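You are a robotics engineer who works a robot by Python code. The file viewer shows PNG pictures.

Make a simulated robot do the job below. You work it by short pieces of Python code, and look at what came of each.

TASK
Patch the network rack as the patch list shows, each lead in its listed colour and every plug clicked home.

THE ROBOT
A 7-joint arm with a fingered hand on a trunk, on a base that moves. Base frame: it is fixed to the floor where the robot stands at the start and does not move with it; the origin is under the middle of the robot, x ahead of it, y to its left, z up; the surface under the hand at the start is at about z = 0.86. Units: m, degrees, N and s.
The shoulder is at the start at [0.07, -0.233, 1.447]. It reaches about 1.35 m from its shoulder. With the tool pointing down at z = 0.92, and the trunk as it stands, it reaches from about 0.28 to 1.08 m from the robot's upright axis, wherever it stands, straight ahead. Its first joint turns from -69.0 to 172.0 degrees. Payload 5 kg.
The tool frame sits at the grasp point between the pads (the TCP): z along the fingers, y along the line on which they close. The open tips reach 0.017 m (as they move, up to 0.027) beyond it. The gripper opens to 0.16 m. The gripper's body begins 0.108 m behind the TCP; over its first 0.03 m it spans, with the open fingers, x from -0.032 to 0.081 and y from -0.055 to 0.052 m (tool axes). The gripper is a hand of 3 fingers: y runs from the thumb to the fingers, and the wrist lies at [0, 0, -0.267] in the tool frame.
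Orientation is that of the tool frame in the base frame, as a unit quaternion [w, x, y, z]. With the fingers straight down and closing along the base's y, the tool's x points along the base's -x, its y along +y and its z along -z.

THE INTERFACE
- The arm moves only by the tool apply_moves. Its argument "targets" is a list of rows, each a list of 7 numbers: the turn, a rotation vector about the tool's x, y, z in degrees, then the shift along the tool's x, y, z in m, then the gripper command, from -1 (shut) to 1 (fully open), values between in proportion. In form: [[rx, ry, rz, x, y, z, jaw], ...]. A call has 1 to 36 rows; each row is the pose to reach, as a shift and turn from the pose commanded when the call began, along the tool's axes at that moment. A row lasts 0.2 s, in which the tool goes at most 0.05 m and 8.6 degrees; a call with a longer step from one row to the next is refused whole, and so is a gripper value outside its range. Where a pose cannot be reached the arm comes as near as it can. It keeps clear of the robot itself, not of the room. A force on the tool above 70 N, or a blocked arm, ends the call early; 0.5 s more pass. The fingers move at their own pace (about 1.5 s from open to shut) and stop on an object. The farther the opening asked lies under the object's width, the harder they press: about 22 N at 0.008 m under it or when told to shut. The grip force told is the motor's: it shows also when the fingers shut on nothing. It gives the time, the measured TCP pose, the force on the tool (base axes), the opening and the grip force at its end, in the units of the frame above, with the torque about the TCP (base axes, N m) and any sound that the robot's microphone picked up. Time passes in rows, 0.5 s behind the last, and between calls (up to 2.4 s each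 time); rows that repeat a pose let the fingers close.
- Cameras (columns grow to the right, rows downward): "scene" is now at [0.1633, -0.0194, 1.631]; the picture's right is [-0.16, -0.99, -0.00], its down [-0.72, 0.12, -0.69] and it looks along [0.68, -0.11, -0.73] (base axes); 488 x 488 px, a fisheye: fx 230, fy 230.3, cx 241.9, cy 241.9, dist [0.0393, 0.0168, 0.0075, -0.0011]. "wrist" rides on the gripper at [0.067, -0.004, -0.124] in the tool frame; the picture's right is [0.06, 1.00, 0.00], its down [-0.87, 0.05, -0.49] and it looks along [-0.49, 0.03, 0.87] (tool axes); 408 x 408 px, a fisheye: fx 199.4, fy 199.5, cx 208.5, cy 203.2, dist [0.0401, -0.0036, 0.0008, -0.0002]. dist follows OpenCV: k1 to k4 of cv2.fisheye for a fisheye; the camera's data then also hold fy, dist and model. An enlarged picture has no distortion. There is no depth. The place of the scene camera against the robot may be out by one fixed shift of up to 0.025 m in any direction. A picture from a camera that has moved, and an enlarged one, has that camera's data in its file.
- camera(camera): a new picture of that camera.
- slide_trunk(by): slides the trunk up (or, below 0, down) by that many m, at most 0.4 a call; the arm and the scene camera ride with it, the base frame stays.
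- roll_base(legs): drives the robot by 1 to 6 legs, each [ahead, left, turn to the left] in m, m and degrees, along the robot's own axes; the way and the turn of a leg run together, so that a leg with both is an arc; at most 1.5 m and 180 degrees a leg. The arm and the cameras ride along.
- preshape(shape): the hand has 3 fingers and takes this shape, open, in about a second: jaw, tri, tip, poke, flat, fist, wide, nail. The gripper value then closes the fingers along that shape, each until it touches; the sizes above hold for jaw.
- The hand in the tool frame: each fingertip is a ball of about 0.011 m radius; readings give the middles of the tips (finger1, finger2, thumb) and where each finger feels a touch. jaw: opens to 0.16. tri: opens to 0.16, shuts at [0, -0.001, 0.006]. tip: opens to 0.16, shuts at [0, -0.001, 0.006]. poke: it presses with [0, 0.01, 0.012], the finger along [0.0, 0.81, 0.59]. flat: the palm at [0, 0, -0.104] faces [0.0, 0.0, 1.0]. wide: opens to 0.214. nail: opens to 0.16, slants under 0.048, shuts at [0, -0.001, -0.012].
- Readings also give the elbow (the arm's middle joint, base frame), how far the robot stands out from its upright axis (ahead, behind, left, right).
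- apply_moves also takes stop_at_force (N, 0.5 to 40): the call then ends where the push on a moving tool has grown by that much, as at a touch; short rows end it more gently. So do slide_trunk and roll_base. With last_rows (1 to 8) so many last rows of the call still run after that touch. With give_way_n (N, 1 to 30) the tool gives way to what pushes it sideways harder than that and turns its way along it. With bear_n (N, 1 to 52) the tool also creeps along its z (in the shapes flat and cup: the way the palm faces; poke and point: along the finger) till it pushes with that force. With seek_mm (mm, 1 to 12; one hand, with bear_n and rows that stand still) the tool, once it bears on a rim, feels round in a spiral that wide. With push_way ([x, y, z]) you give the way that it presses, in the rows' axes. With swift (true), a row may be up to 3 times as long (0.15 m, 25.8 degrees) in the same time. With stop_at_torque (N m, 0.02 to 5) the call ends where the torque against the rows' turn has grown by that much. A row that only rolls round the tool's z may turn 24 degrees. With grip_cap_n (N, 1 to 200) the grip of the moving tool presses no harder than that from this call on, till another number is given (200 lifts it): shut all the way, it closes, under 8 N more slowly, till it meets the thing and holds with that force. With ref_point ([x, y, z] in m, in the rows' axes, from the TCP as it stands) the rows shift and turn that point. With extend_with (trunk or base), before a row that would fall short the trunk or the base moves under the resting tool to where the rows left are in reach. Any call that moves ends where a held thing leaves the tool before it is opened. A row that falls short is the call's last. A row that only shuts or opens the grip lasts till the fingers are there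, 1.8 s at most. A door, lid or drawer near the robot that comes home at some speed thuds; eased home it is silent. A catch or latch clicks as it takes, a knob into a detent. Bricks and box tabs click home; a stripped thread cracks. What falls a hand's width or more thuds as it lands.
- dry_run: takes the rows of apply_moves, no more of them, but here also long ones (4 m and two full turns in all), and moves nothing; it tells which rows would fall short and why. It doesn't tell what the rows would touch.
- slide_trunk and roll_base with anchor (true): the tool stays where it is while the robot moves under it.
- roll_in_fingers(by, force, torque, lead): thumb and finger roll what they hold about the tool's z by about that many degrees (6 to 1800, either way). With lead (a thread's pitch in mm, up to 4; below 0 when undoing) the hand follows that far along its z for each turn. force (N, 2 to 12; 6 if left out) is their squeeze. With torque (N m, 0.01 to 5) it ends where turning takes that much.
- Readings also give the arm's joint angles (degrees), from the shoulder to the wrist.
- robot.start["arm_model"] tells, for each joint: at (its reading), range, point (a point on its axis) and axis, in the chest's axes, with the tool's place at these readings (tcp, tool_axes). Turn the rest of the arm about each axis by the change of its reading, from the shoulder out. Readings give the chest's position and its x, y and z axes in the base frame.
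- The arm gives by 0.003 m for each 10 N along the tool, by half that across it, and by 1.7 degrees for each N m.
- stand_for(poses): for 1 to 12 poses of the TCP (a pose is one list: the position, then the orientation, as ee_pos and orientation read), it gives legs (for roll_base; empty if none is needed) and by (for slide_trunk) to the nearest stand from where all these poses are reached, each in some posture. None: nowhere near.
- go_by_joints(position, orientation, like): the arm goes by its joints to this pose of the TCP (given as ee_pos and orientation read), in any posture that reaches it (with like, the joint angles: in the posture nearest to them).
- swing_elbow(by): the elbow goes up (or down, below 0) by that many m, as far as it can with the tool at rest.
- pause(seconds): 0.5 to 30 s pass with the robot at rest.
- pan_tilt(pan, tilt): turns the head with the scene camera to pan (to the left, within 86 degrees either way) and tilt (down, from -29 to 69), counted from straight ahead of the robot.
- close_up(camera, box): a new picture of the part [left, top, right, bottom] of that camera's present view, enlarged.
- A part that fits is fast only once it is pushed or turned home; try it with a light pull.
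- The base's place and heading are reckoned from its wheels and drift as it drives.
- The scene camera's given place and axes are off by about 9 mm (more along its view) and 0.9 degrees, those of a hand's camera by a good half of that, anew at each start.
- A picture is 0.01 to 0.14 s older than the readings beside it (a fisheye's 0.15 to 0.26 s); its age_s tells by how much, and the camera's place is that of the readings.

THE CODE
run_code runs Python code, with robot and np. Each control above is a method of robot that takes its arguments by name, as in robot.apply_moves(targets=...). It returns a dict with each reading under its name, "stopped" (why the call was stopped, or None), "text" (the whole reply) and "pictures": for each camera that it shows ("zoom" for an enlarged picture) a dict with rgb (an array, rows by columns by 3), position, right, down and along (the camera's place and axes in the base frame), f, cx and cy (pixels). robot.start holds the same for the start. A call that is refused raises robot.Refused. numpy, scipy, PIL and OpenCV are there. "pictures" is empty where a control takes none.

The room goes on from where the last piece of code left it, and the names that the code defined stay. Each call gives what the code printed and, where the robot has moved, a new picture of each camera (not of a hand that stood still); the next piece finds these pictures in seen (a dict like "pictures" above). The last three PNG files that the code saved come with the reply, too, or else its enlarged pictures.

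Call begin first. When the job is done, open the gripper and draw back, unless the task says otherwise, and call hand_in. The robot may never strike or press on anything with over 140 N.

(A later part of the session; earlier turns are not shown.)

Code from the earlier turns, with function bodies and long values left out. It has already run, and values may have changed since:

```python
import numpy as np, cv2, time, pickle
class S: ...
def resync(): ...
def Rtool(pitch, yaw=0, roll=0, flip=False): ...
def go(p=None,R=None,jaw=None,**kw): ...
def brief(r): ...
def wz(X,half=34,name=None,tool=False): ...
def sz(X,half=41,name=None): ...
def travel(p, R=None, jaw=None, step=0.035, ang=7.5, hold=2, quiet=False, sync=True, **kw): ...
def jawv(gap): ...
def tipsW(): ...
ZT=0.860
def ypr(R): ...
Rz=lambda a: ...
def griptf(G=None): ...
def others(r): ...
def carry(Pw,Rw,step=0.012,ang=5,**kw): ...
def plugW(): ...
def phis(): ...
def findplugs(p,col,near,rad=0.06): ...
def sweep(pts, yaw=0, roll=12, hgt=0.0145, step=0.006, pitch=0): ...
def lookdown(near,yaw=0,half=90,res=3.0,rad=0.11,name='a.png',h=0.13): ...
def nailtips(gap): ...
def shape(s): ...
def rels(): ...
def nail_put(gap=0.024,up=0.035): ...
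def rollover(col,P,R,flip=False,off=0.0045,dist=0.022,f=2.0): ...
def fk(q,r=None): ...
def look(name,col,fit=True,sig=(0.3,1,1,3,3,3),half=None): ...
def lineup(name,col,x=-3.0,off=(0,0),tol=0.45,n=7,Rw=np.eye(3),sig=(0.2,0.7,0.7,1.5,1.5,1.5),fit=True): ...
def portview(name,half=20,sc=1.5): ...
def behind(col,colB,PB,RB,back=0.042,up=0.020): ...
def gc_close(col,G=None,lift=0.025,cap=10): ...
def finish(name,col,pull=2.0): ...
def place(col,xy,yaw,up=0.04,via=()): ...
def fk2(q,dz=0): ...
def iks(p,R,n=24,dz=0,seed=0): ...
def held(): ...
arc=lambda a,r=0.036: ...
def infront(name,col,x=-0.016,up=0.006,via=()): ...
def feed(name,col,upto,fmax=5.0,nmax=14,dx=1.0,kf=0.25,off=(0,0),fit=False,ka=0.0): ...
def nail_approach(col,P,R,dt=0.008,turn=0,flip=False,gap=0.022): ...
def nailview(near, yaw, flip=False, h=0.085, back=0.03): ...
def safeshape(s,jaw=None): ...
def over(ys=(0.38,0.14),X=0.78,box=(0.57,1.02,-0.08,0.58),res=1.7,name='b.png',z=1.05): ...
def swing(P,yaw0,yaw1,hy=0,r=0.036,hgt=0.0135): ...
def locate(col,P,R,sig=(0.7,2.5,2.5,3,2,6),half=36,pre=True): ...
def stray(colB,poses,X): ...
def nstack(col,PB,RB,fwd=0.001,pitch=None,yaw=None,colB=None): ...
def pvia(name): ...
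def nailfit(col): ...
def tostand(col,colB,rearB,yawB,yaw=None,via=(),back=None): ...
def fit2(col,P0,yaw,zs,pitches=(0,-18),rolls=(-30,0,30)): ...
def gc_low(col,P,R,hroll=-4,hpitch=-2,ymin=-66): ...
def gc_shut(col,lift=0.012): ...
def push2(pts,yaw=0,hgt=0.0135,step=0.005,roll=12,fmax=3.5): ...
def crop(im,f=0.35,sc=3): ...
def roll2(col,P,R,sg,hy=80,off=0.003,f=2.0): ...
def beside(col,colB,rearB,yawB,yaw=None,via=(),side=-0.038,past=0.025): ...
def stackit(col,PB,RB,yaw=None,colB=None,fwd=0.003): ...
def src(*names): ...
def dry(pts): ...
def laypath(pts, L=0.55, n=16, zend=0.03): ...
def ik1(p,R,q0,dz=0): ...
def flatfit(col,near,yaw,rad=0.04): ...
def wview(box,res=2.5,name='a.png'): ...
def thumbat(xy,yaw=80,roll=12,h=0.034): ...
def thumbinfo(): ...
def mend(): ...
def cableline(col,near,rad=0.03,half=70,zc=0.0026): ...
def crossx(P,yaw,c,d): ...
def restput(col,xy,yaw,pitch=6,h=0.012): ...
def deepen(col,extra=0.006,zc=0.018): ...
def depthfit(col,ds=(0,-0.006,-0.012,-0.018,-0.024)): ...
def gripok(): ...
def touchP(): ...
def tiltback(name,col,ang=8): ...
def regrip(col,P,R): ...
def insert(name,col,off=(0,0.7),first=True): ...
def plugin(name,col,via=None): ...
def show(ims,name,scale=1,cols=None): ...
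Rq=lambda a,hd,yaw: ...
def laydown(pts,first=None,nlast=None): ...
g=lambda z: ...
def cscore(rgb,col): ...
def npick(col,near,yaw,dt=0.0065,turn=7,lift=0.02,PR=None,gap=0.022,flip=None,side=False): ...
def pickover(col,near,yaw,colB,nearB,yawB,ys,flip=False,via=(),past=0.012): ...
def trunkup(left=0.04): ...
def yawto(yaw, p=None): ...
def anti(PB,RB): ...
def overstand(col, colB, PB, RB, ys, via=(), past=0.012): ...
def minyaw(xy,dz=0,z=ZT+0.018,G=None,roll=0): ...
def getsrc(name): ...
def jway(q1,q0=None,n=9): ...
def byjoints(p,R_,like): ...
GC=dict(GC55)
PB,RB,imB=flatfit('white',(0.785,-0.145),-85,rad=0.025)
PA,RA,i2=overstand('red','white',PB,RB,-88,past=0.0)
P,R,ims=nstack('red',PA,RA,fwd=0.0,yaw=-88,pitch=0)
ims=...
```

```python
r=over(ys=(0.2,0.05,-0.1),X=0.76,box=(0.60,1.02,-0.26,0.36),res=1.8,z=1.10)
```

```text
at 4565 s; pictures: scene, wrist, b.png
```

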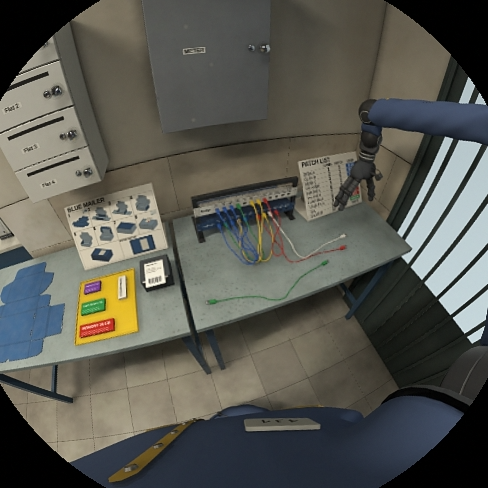

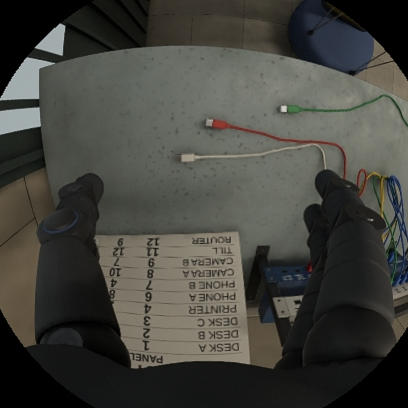

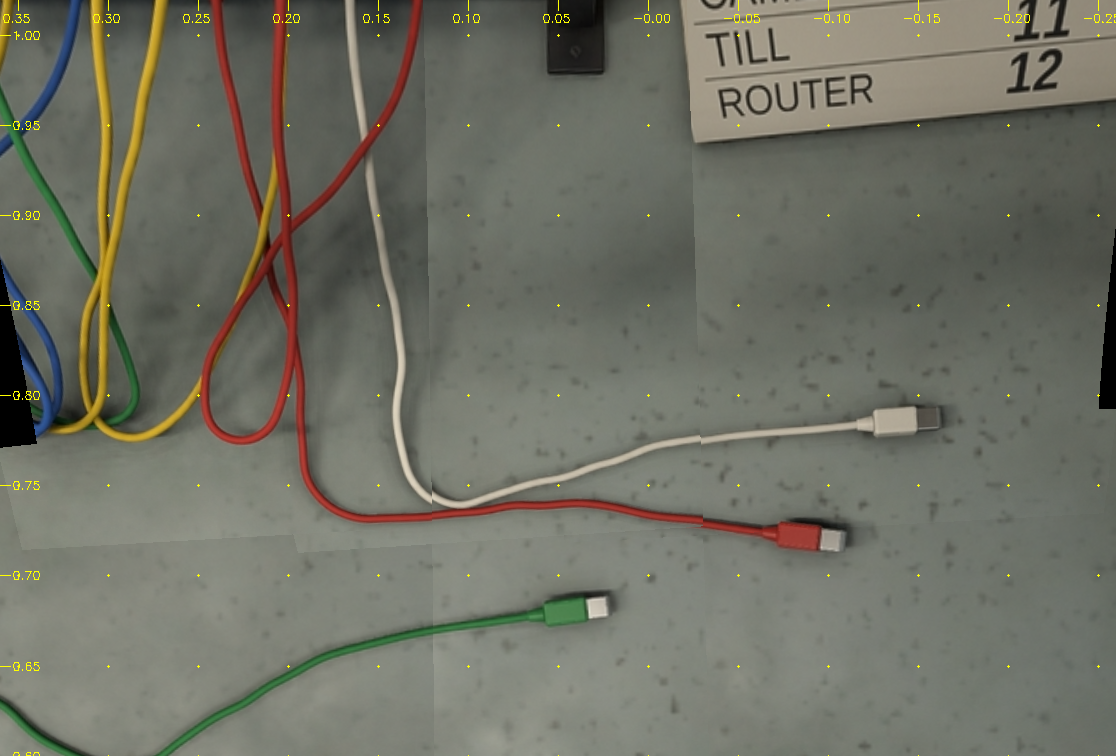

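```python
ims=npick('white',(0.785,-0.136),-85,flip=False)
PW,RW,im=place('white',(0.815,-0.068),-72,up=0.022)
ims2=npick('red',(0.721,-0.084),-93,flip=False)
carry(np.array([0.77,-0.085,ZT+0.06]),Rz(-85),step=0.01,hold=0)
carry(np.array([0.80,-0.095,ZT+0.06]),Rz(-80),step=0.01)
PB,RB,imB=flatfit('white',(PW+RW@[0.012,0,0])[:2],ypr(RW)[0],rad=0.025)
show([im,ims2[-1],imB,sz([0.78,0.03,ZT],45)],'a.png',0.9)
```

```text
plug [ 0.7851 -0.1233  0.8655] ypr [-85.6   0.2  -0.8] q [0.73 0.68]
plug [ 0.7856 -0.1243  0.8676] ypr [-85.5   0.9  -1.1] q 0.68
 down True F [-0.5 -0.4  2.5] [11.8 11.8 13.3]
 lifted p=[ 0.786  -0.1301  0.8778] F=[-0.1 -0.1 -0.3] M=[0.02 0.02 0.  ] gap=0.0068 g=9.8 elbY=-0.11 stop=None [[1.0, -10.5, 3.3], [1.2, -7.7, 0.8], [-2.3, 8.7, 1.6]]
plug W [ 0.7853 -0.1227  0.8865] ypr [-84.4   1.6  -1.6] q 0.58 n 117 
 tips in plug [[-8.3, 12.4, 3.9], [21.2, 14.4, 4.9], [9.0, -16.0, 4.5]]
plug [ 0.8153 -0.0683  0.8668] ypr [-74.1   1.9  -0.2] q 0.66
plug [ 0.7253 -0.067   0.8654] ypr [-96.8  -0.1   0.4] q [0.74 0.71]
plug [ 0.7253 -0.0672  0.8676] ypr [-97.5  -4.4  -1.1] q 0.61
 down True F [-1.2 -0.5  7. ] [ 9.5  9.8 10.7]
 lifted p=[ 0.7265 -0.0741  0.875 ] F=[-0.4  0.6 -0. ] M=[-0.    0.01  0.01] gap=0.0074 g=10.0 elbY=-0.13 stop=None [[-2.6, -6.7, 5.0], [0.9, -8.3, 0.2], [-1.3, 9.8, 2.1]]
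plug W [ 0.7275 -0.0674  0.8838] ypr [-95.4  -6.1  -1. ] q 0.51 n 115 
 tips in plug [[-9.0, 9.8, 4.5], [20.4, 15.2, 1.9], [9.0, -16.6, 3.7]]
Traceback (most recent call last):
  File "code341", line 6, in <module>
    PB,RB,imB=flatfit('white',(PW+RW@[0.012,0,0])[:2],ypr(RW)[0],rad=0.025)
              ~~~~~~~^^^^^^^^^^^^^^^^^^^^^^^^^^^^^^^^^^^^^^^^^^^^^^^^^^^^^^
IndexError: list index out of range
at 4616 s; pictures: scene, wrist, 7627_zoom.png, 7630_zoom.png, 7634_zoom.png
```

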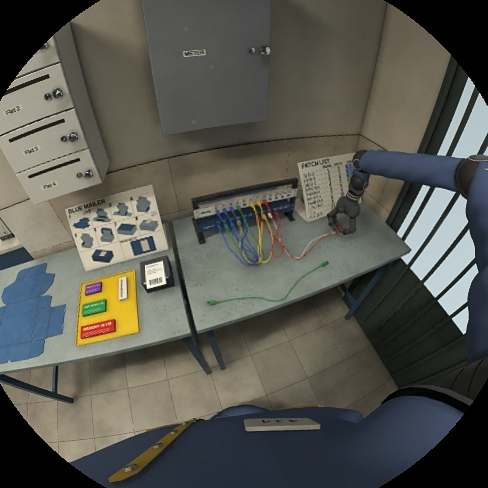

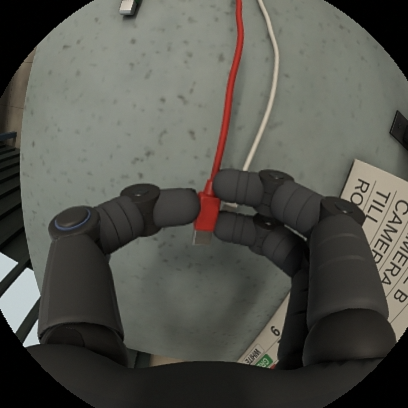

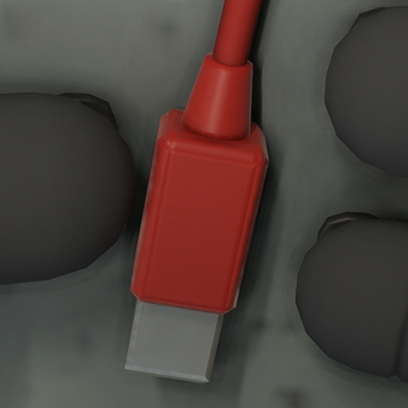

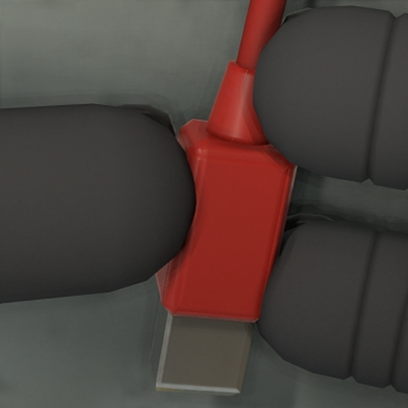

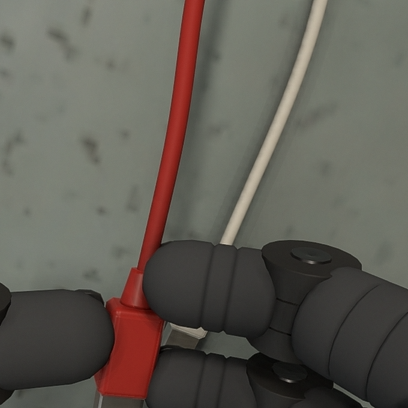

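```python
carry(np.array([0.79,-0.03,ZT+0.09]),Rz(-80),step=0.01)
z=wz([0.82,-0.11,ZT],60)
show([z,sz([0.78,0.03,ZT],45)],'a.png',1.4)
```

```text
at 4619 s; pictures: scene, wrist, a.png
```

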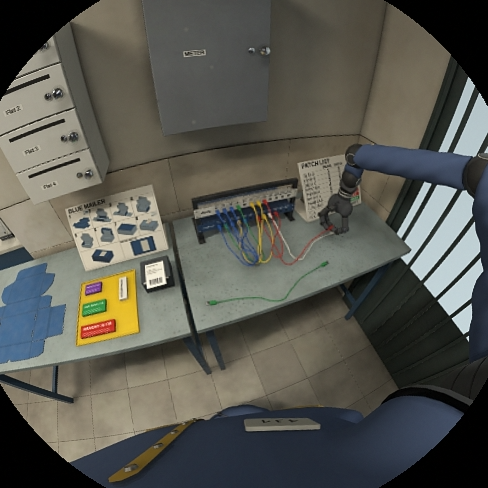

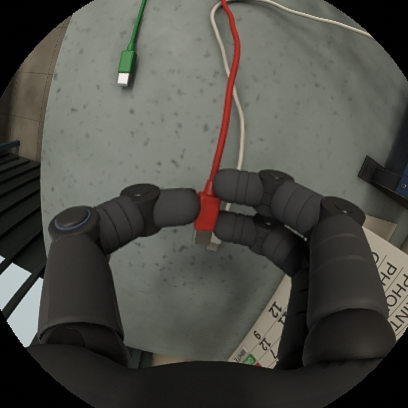

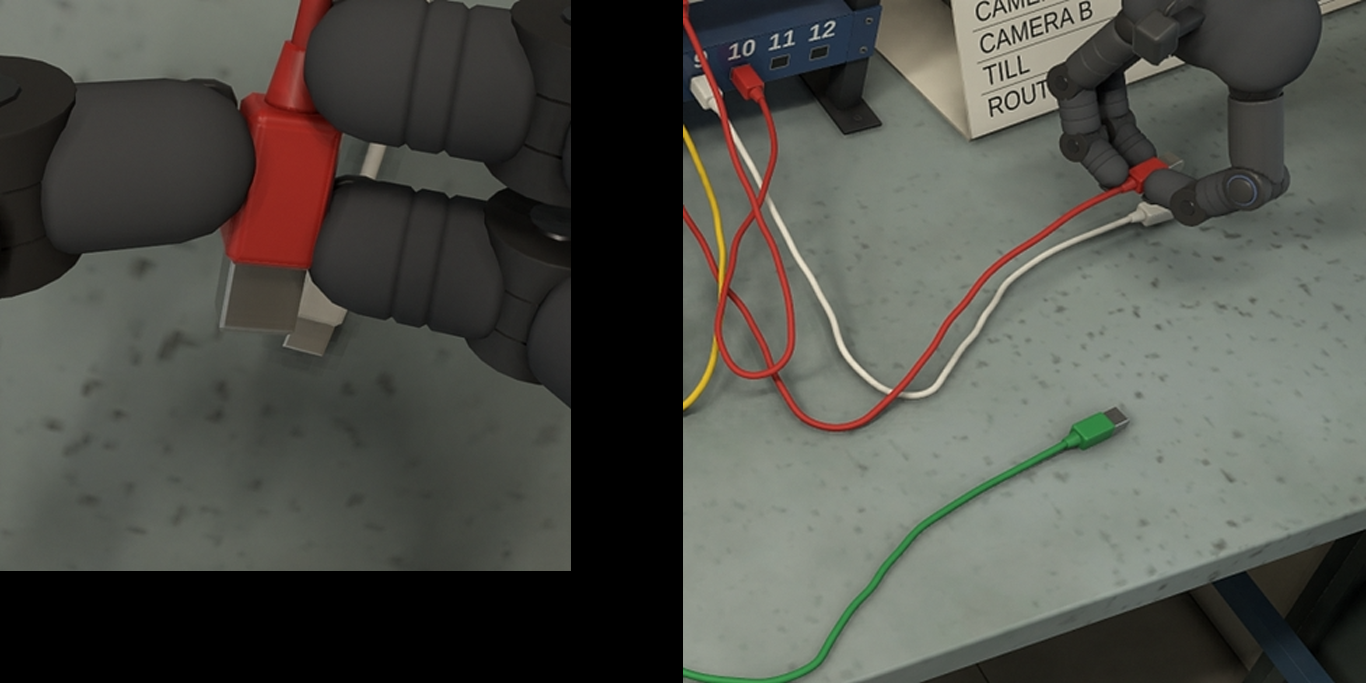

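```python
carry(np.array([0.785,0.01,ZT+0.10]),Rz(-80),step=0.01)
PB,RB,imB=flatfit('white',(0.815,-0.10),-90,rad=0.03)
PA,RA,i2=overstand('red','white',PB,RB,-82,via=[(0.80,-0.05,ZT+0.075,-80)],past=0.0)
show([imB]+i2+[sz([0.78,0.03,ZT],45)],'a.png',0.9)
```

```text
plug [ 0.831  -0.0925  0.8666] ypr [-88.5   2.2  -0.7] q [0.62 0.5 ]
 in hand [-82.5  -2.    0.7] q [0.54 0.52] [[-8.9, 9.9, 5.0], [20.4, 15.4, 1.2], [9.3, -16.5, 3.8]]
plug [ 0.83   -0.0913  0.8657] ypr [-89.4   0.9   1.5] q 0.37
 stand [ 0.831  -0.0926  0.8665] [ 0.8299 -0.0912  0.8662] [-88.5   2.2  -0.7] [-89.4   0.9   1.5]
at 4625 s; pictures: scene, wrist, a.png
```

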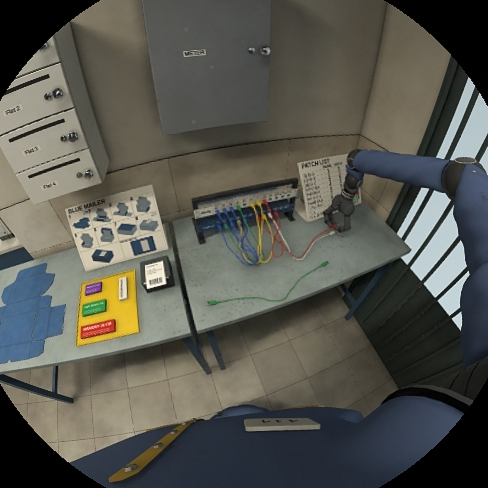

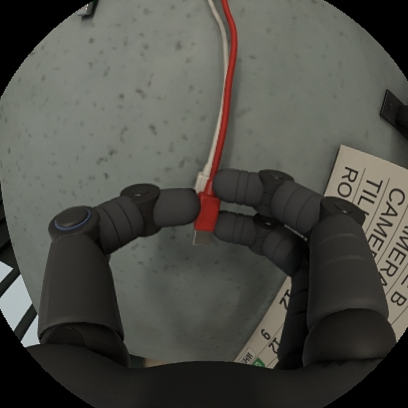

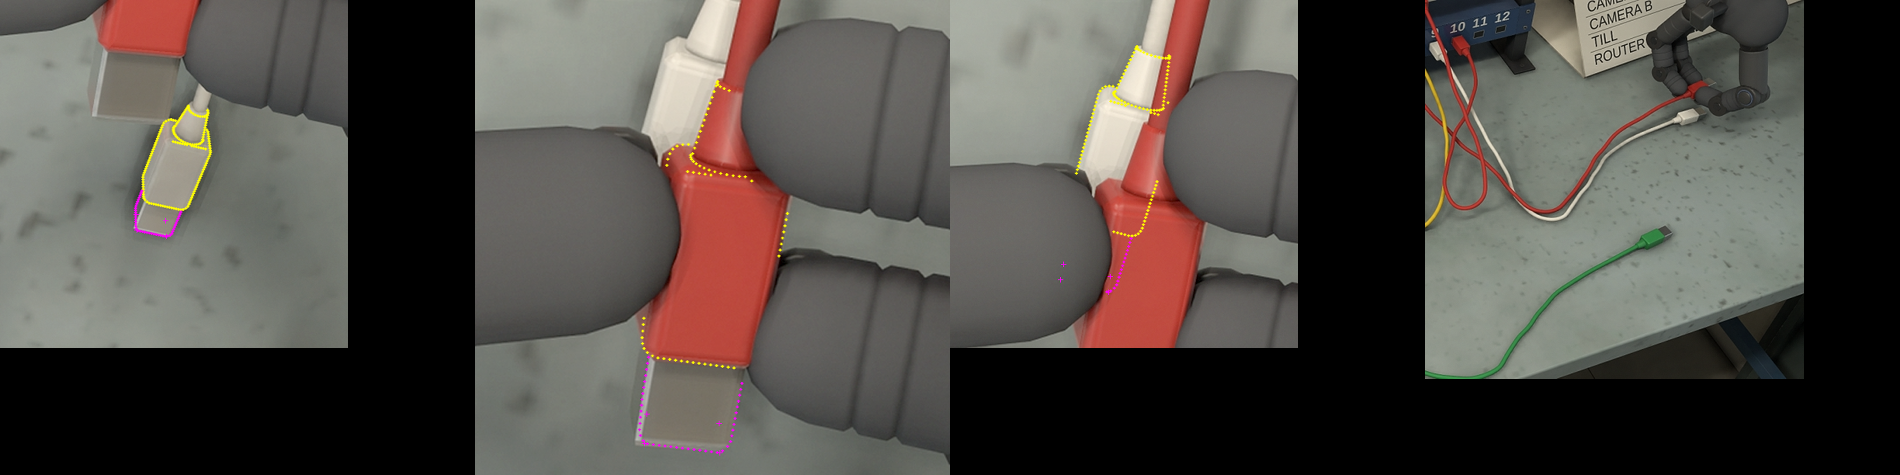

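```python
P,R,ims=nstack('red',PA,RA,fwd=0.001,yaw=-82,pitch=0)
print(P,ypr(R),S.q)
gp,gR,gap=griptf(GC); Rl=Rz(ypr(R)[0])
for t in [(0.035,0.085,-0.06),(-0.035,0.085,-0.06),(0.035,0.06,-0.167),(-0.035,0.06,-0.167),(0,0,-0.267),(0.085,0.02,-0.124)]:
    print(np.round(P+Rl@(gp+gR@np.array(t)),3))
show(ims,'a.png',1.2)
```

```text
down True F [ 0.4 -0.3  2.8] plug [ 1.1 -0.   3.3]
plug [ 0.8294 -0.0903  0.8769] ypr [-81.5  -3.6   0.9] q 0.58
plug [ 0.8294 -0.0904  0.8765] ypr [-81.5  -3.8   0.7] q 0.60
 on top [ 0.7  2.  -1.5]
[ 0.8292 -0.09    0.878 ] [-81.5  -3.8   0.7] 0.6020273694497671
[ 0.881 -0.004  0.925]
[ 0.874 -0.05   0.977]
[0.816 0.067 0.977]
[0.808 0.021 1.03 ]
[0.717 0.101 1.04 ]
[0.802 0.06  0.902]
at 4632 s; pictures: scene, wrist, a.png
```

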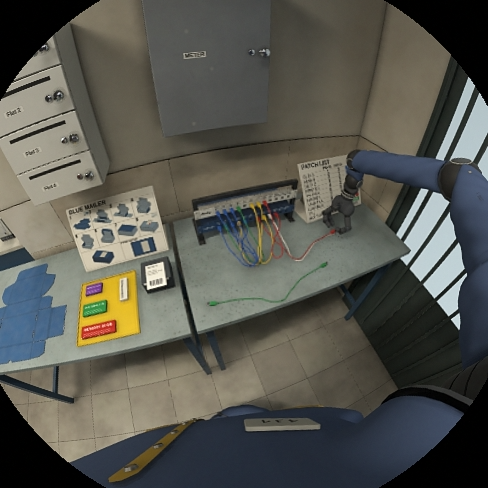

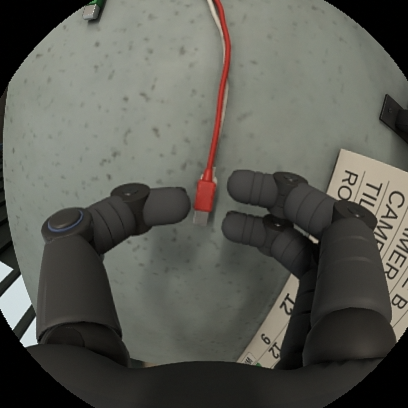

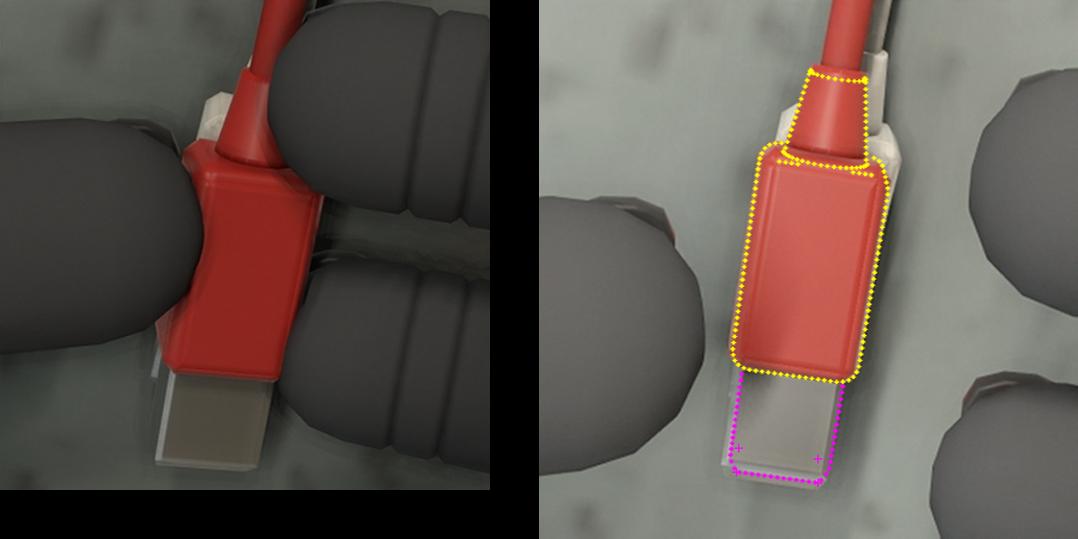

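```python
ims=regrip('red',P,R); print(S.r['joint angles'],S.elbow)
show(ims,'a.png',1)
```

```text
plug [ 0.8289 -0.0926  0.8785] ypr [-83.3 -11.2  -0.2] q 0.59
 hover shift [ 0.  -1.3  1.5]
 tips [[-7.8, 18.0, 4.2], [4.0, -23.1, 0.8]] mend [ 0.2  0.3 -2.1] F [ 0.1 -0.1  0.1] [] q 0.59
plug W [ 0.8289 -0.0902  0.8787] ypr [-83.  -10.9   0.7] q 0.58 n 167 
 tips in plug [[-7.3, 18.4, 1.6], [15.9, 11.7, 21.2], [4.6, -22.7, -1.3]]
 F [ 0.  -0.2 -0.1] []
[71.9, 50.2, -102.3, 90.6, -66.7, -67.3, 118.4] [ 0.3998 -0.0869  1.3289]
at 4646 s; pictures: scene, wrist, a.png
```

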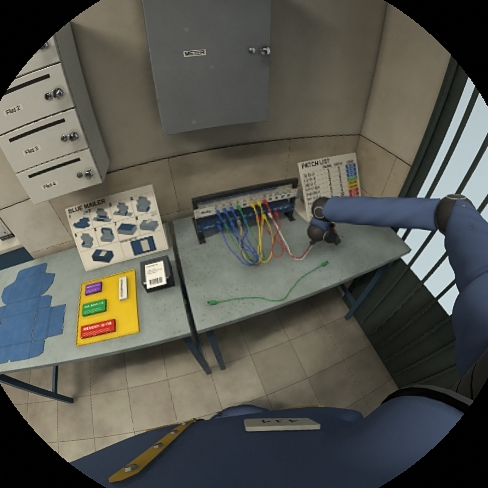

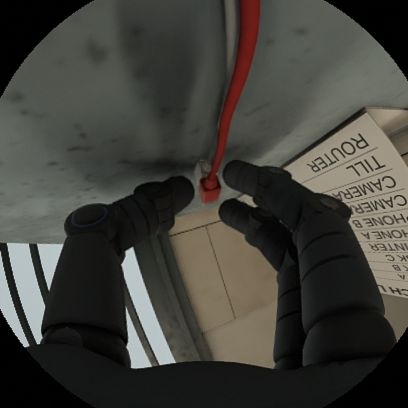

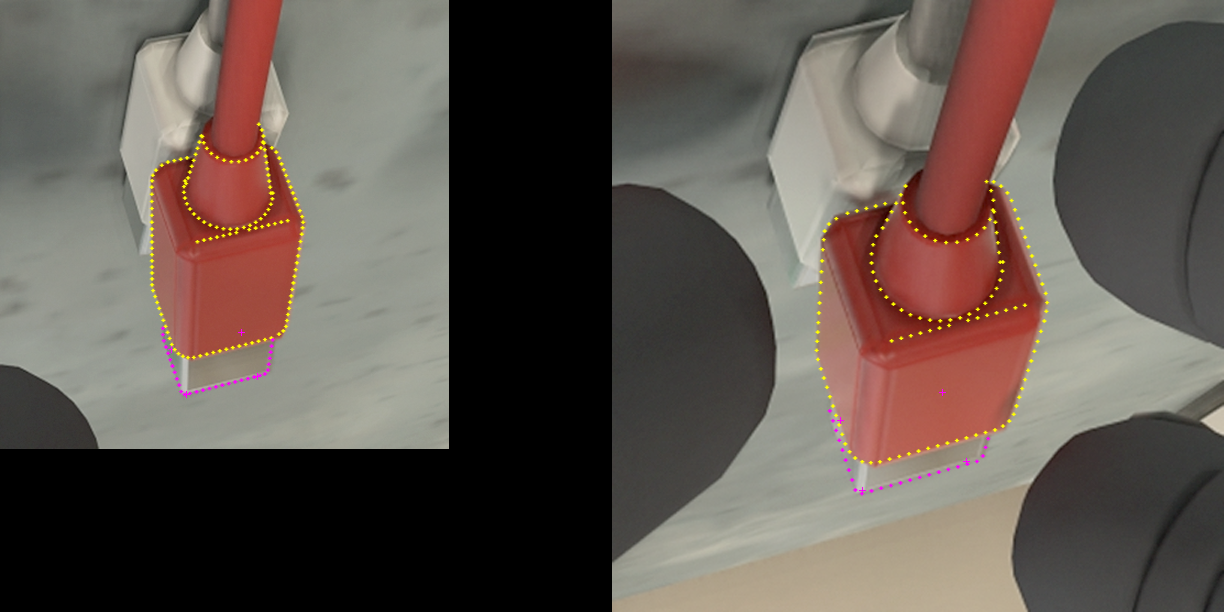

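```python
res=plugin('P9','red',via=[(0.83,-0.07,0.98,-70),(0.84,0.0,1.10,-42),(0.86,0.08,1.14,-15),(0.88,0.13,1.10,0),(0.89,0.135,1.03,0)])
```

```text
before [[-7.3, 18.4, 1.6], [15.9, 11.7, 21.2], [4.6, -22.7, -1.3]]
 shut p=[ 0.8235 -0.0898  0.8883] F=[-0.   0.1  0.6] M=[-0.01 -0.01  0.01] gap=0.0000 g=10.1 elbY=-0.09 stop=None [[-1.5, -8.2, -1.2], [6.1, -2.6, 11.0], [2.2, 7.7, 3.7]]
plug W [ 0.8296 -0.0901  0.8789] ypr [-86.4 -11.4  -3.3] q 0.66 n 63 
 tips in plug [[-6.7, 11.9, 1.5], [16.8, 4.1, 18.3], [5.9, -15.0, 0.8]]
 lifted p=[ 0.823  -0.0895  0.9145] F=[-0.4  0.1 -0.1] M=[ 0.03 -0.02  0.03] gap=0.0000 g=10.1 elbY=-0.09 stop=None [[-1.5, -8.5, -1.0], [5.3, -1.9, 11.3], [2.7, 7.7, 3.9]]
plug W [ 0.8293 -0.0898  0.905 ] ypr [-86.7 -11.5  -5.1] q 0.62 n 66 
 tips in plug [[-6.9, 11.6, 2.0], [16.7, 3.4, 18.5], [5.9, -15.2, 0.5]]
 front [-18.8   6.   -0.1] [ 7.   1.7 -0.7] p=[0.9462 0.1645 1.0238] F=[ 0.4  0.1 -0.1] M=[ 0.03 -0.01 -0.03] gap=0.0000 g=10.8 elbY=-0.13 stop=None [[-3.4, -6.3, 0.7], [6.2, -3.2, 11.9], [3.9, 8.3, 2.5]] q 0.43
  line [-18.9   6.1  -0.2] [ 7.2  1.9 -1.3] F [ 0.4  0.1 -0.1] reg 14 q 0.48
  line [-6.1 -0.8  1.9] [-0.8 -0.1 -0.8] F [0.1 0.2 0.2] reg 16 q 0.44
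  line [-5.8 -0.  -1.4]
  line [-5.8 -0.9 -1.3] [-0.4  3.5 -1.8] F [-0.3 -0.   0. ] reg 16 q 0.05
  line [-5.5 -1.1  0. ] [-0.1  0.8 -0.3] F [-6.6 -0.1 -0.7] reg 16 q 0.12
  line [-5.5 -0.6  0.6] [-0.1  1.   0.3] F [-12.6  -0.6  -1.4] reg 16 q 0.12
  line [-4.9  0.5  3. ] [ 0.5 -0.6  0.9] F [-15.8  -1.1  -1.5] reg 16 q 0.13
  line [-4.7  1.2  2.6]
  feed mm/N -4.7/21.6 -> force nose [-4.7  1.4  1.7] [-0.9  0.1 -0.8] F [-21.6  -1.4  -1.5] []
  line [-5.2  2.   1.8] [-1.1  0.1 -1.4] F [-14.5  -1.6  -1.7] reg 16 q 0.28
  line [-5.2  1.4  2.1] [-1.  -0.3 -2. ] F [-14.8  -0.1  -1.8] reg 16 q 0.34
  line [-4.6  0.9  1.1] [ 0.8 -1.  -0. ] F [-17.9   0.7  -1.6] reg 15 q 0.26
  line [-4.2  0.9  0.8] [ 1.2 -1.7 -0.5] F [-20.6   1.3  -2.3] reg 17 q 0.30
  line [-4.4  1.7  0.4]
  feed mm/N -4.4/24.1 -> force nose [-4.4  3.   0.2] [ 2.7 -2.6 -3.2] F [-24.1  -0.1  -2.8] []
  line [-4.6  3.2  0.5] [ 2.4 -2.3 -4.1] F [-14.4   0.2  -2.5] reg 15 q 0.39
  line [-4.7  1.8  0.8] [ 1.2 -0.5 -0.8] F [-16.9   3.4  -1.8] reg 16 q 0.38
  line [-4.7  1.4  1. ] [ 1.6 -0.4 -1.5] F [-18.8   3.1  -2.2] reg 16 q 0.37
  line [-4.3  0.2  1.1] [ 1.5 -0.6 -2.1] F [-21.    3.7  -2.1] reg 14 q 0.32
  line [-4.3 -0.6  0.9]
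  feed mm/N -4.1/28.3 -> force nose [-4.1 -1.6  0.7] [-3.4 -0.1 -1.1] F [-28.3   3.7  -3.1] []
stuck
at 4683 s; pictures: scene, wrist, a.png
```

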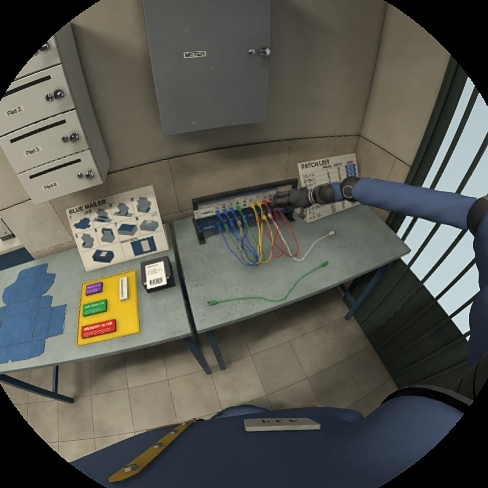

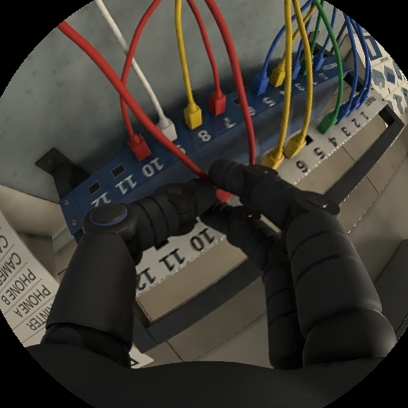

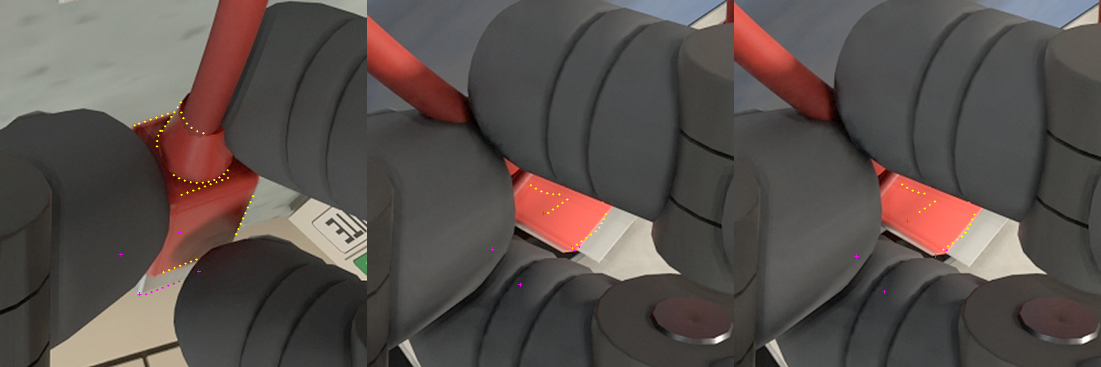

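```python
print(np.round(S.F,1),touchP())
resync(); r=go(S.cp+[-0.03,-0.004,0],step=0.005,hold=3,quiet=True); print(brief(r),rels(),others(r))
z=wz(S.Pt,60,tool=True)
show([z,sz(S.p,25)],'a.png',1.4)
```

```text
[-17.3   3.5  -3.3] [[2.9, 3.6, -7.7], None, [4.2, -9.9, -5.3]]
p=[0.9356 0.1529 1.0193] F=[ 0.  -0.1 -0.3] M=[0.01 0.02 0.  ] gap=0.0000 g=6.8 elbY=-0.14 stop=None [[-7.0, -2.8, 8.9], None, None] []
at 4685 s; pictures: scene, wrist, a.png
```

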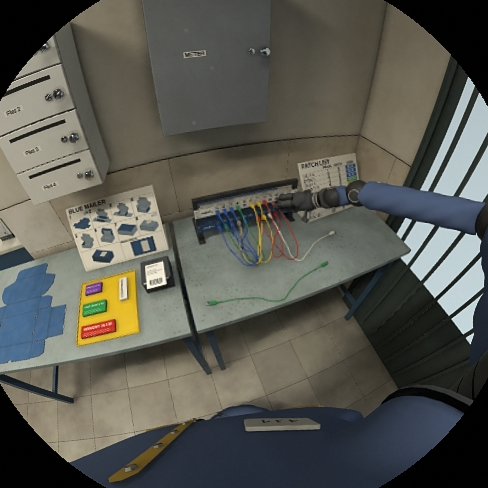

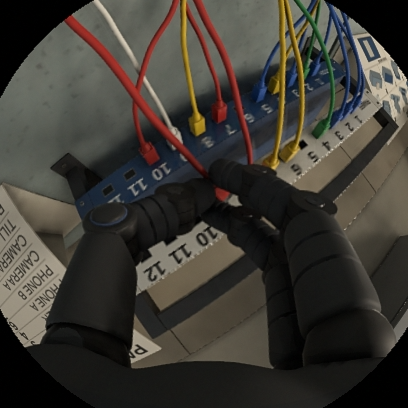

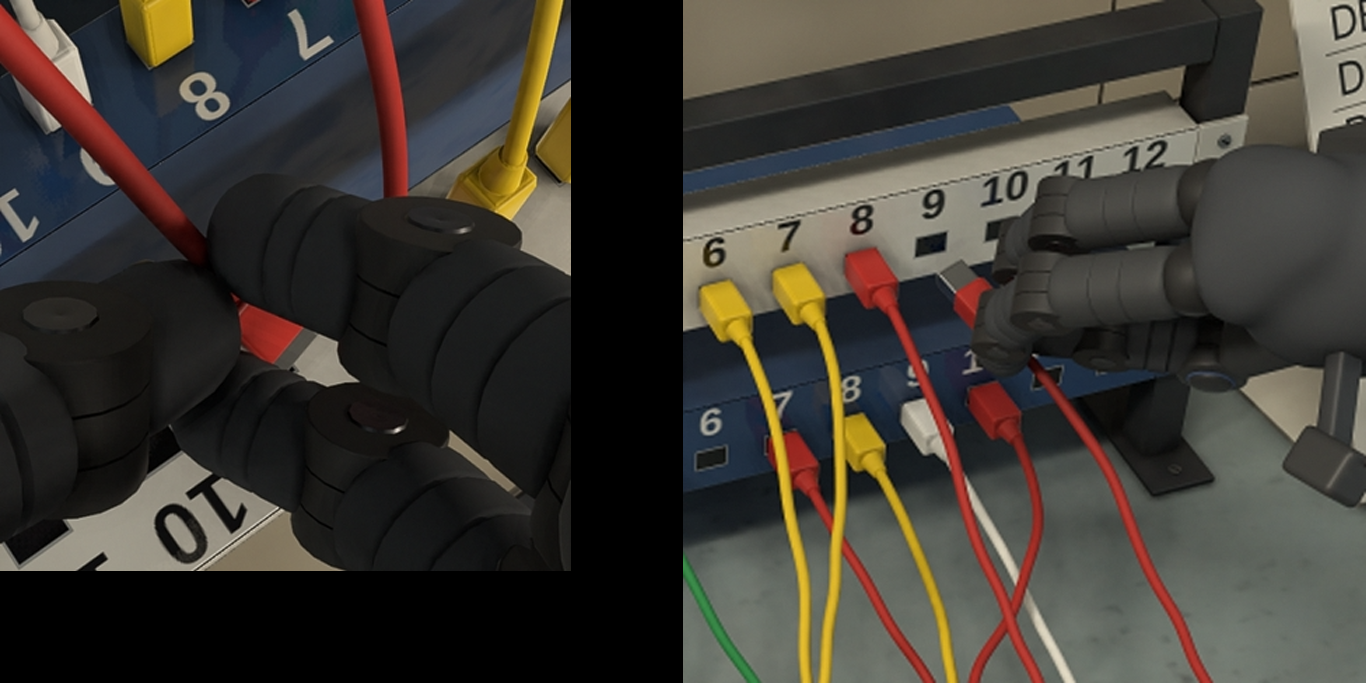

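```python
R0=S.R.copy()
travel([0.89,0.12,1.01],R0,step=0.008,quiet=True,hold=0)
travel([0.83,0.03,0.96],Rz(-35)@R0,step=0.008,ang=3,quiet=True,hold=0)
travel([0.755,-0.045,0.905],Rz(-70)@R0,step=0.008,ang=3,quiet=True)
print(brief(S.r),rels(),np.round(tipsW(),3).tolist())
show([wz(S.Pt,70,tool=True),sz([0.78,0.03,ZT],45)],'a.png',1.3)
```

```text
p=[ 0.7536 -0.0449  0.9024] F=[-0.3 -0.  -0.1] M=[ 0.02 -0.05 -0.01] gap=0.0000 g=7.7 elbY=-0.16 stop=None [[-6.7, -2.1, 9.5], None, None] [[0.768, -0.034, 0.896], [0.757, -0.059, 0.911], [0.752, -0.048, 0.896]]
at 4698 s; pictures: scene, wrist, a.png
```

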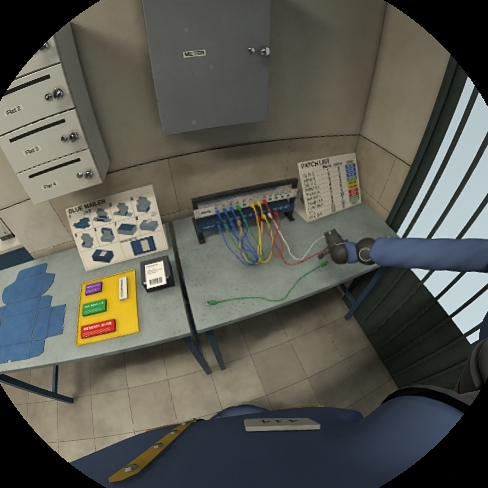

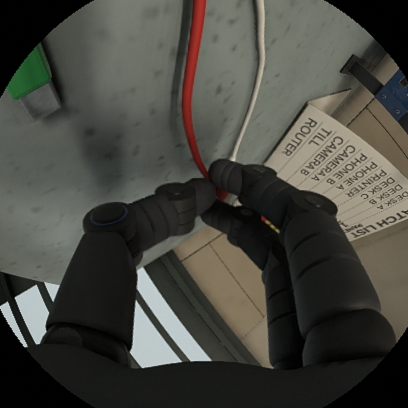

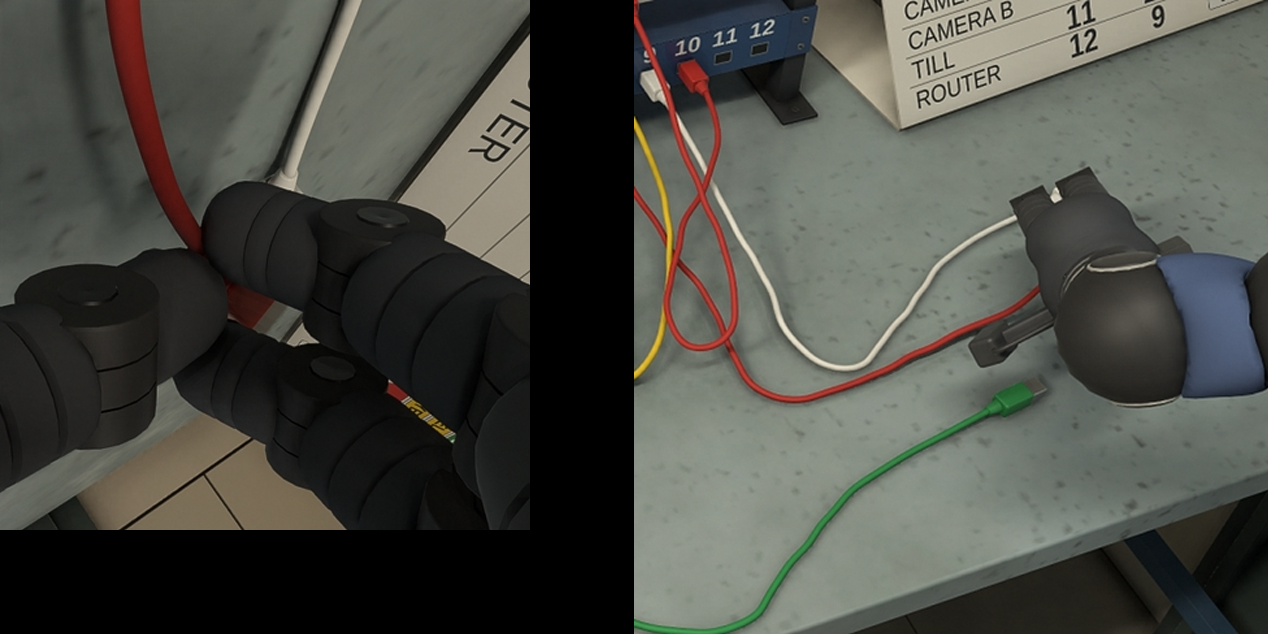

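```python
print(np.round(S.p+S.R@[0.085,0,-0.124],3))
r=go(S.cp+[-0.015,-0.005,-0.019],step=0.004,hold=2,quiet=True); print(brief(r),np.round(tipsW(),3).tolist())
r=go(jaw=jawv(0.03),hold=3,quiet=True); print(others(r))
go(S.cp+[0,0,0.06],step=0.01,hold=1,quiet=True)
travel([0.75,-0.02,1.02],Rtool(0,yaw=-40),quiet=True)
r=over(ys=(0.08,-0.08),X=0.76,box=(0.60,1.02,-0.26,0.30),res=1.8,z=1.10)
```

```text
[0.692 0.09  0.928]
p=[ 0.7401 -0.0518  0.8832] F=[ 0.3 -0.1 -0. ] M=[-0.02  0.02  0.  ] gap=0.0000 g=7.8 elbY=-0.16 stop=None [[0.755, -0.041, 0.877], [0.744, -0.066, 0.891], [0.738, -0.055, 0.877]]
[]
at 4712 s; pictures: scene, wrist, b.png
```

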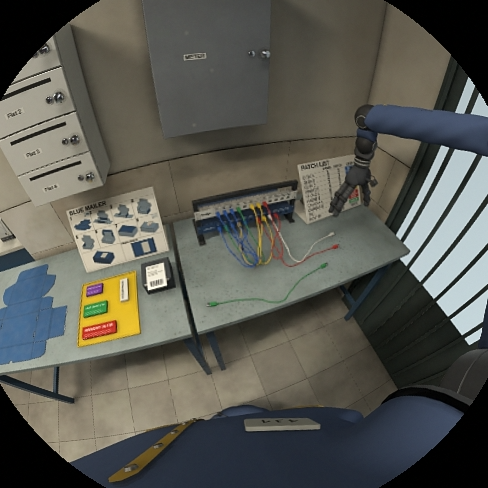

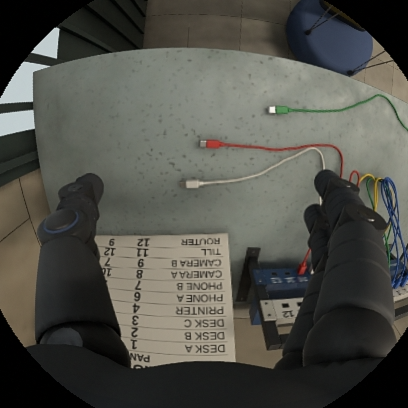

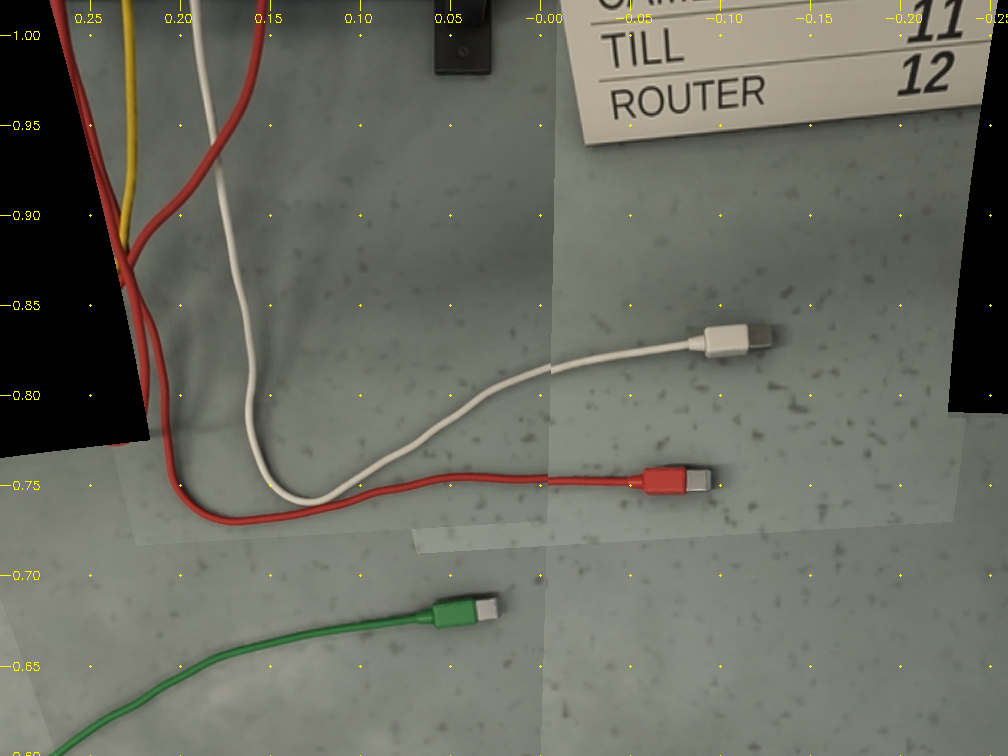

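```python
c1=getsrc('lineup').replace("        if np.abs(d[1:]).max()<tol","        if S.fit['q']<0.33 and fit: e=look(name,col,sig=(0.3,2,2,5,5,5)); d=e-want; a=ypr(Rw.T@S.R@S.Rt)\n        if np.linalg.norm(S.F)>4 or (fit and S.fit['q']<0.33) or not held():\n            resync(); go(S.cp+[-0.012,0,0],hold=2,quiet=True); show([S.im],'a.png'); raise Halt('line-up: force or poor fit')\n        if np.abs(d[1:]).max()<tol")
open('h83.py','w').write(c1); exec(c1)
PB,RB,ims=pickover('red',(0.752,-0.069),-90,'white',(0.831,-0.103),-88,-82,flip=False,via=[(0.765,-0.02,ZT+0.09,-85),(0.80,-0.03,ZT+0.09,-78)],past=0.004)
show(ims+[sz([0.78,0.03,ZT],45)],'a.png',0.9)
```

```text
plug [ 0.8305 -0.0917  0.866 ] ypr [-84.9   0.3   0. ] q [0.73 0.69]
plug [ 0.754  -0.0576  0.8649] ypr [-89.7  -3.1  -0.5] q [0.72 0.67]
plug [ 0.7552 -0.0589  0.867 ] ypr [-89.8  -2.8  -0.9] q 0.61
 down True F [-0.4 -0.1  2.4] [ 9.7  9.6 11.7]
 lifted p=[ 0.753  -0.064   0.8771] F=[-0.3  0.1  0. ] M=[-0.01  0.02 -0.01] gap=0.0074 g=10.0 elbY=-0.12 stop=None [[-1.3, -6.6, 5.6], [0.4, -7.6, -1.0], [-0.1, 9.4, 3.0]]
plug W [ 0.7531 -0.0576  0.8856] ypr [-89.1  -5.7  -1.4] q 0.55 n 110 
 tips in plug [[-9.2, 9.9, 5.3], [19.3, 14.9, 2.5], [9.6, -16.4, 4.6]]
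 in hand [-82.1  -1.3   0.7] q [0.56 0.54] [[-9.1, 9.9, 5.3], [19.4, 14.9, 1.8], [9.7, -16.3, 4.6]]
plug [ 0.8318 -0.0904  0.8667] ypr [-83.5   1.3  -3.4] q 0.33
 stand [ 0.8305 -0.0916  0.8665] [ 0.8319 -0.0905  0.8662] [-84.9   0.3   0. ] [-83.5   1.3  -3.4]
at 4743 s; pictures: scene, wrist, a.png
```

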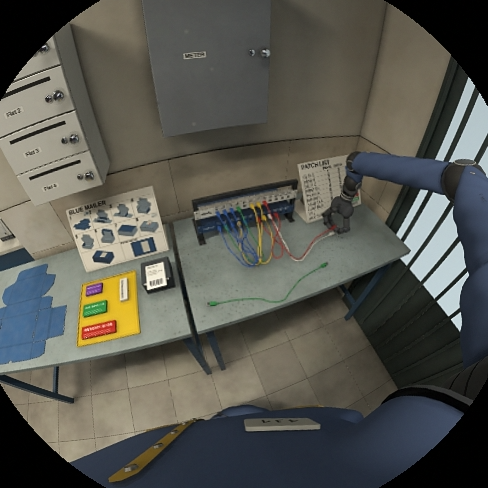

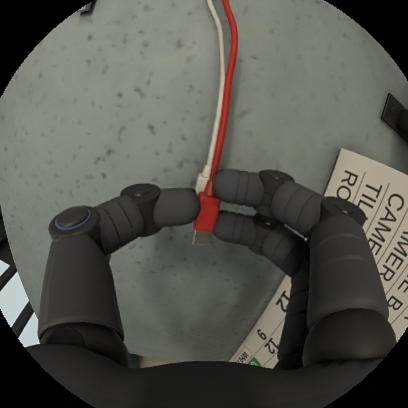

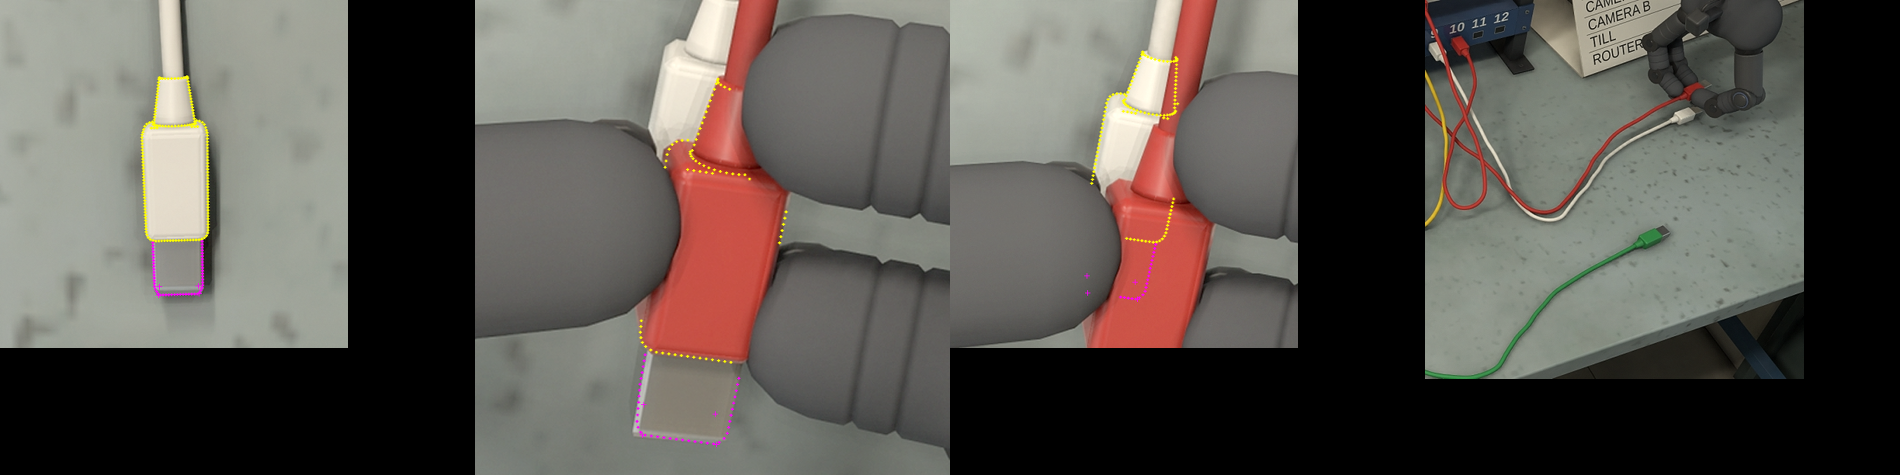

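```python
P,R,ims=nstack('red',PB,RB,fwd=0.004,yaw=-82,pitch=0)
print(P,ypr(R),S.q)
if abs(ypr(R)[2])<12 and S.q>0.4: ims+=regrip('red',P,R)
show(ims,'a.png',0.8); print(S.r['joint angles'])
```

```text
down True F [ 0.8 -0.2  3.8] plug [-0.1  0.6  2.6]
plug [ 0.8336 -0.094   0.8782] ypr [-81.3  -3.5   1.6] q 0.57
plug [ 0.8335 -0.0934  0.8782] ypr [-81.7 -10.    3. ] q 0.61
 on top [1.4 1.1 0.2]
[ 0.8335 -0.0935  0.878 ] [-81.7 -10.    3. ] 0.6116028866398261
plug [ 0.8331 -0.0951  0.8781] ypr [-83.3 -12.1   0.2] q 0.61
 hover shift [ 0.  -1.   0.8]
 tips [[-5.6, 15.9, 4.5], [5.8, -23.4, -0.7]] mend [-1.8  1.5 -1.5] F [ 0.4  0.  -0.3] [] q 0.58
plug W [ 0.8317 -0.0943  0.8791] ypr [-83.  -11.9  -0.2] q 0.59 n 160 
 tips in plug [[-7.7, 18.7, 2.2], [16.6, 13.8, 18.1], [3.7, -20.7, -2.3]]
 F [-0.5  0.2 -0.1] []
[72.3, 49.8, -103.4, 89.5, -64.6, -66.4, 116.5]
at 4766 s; pictures: scene, wrist, a.png
```

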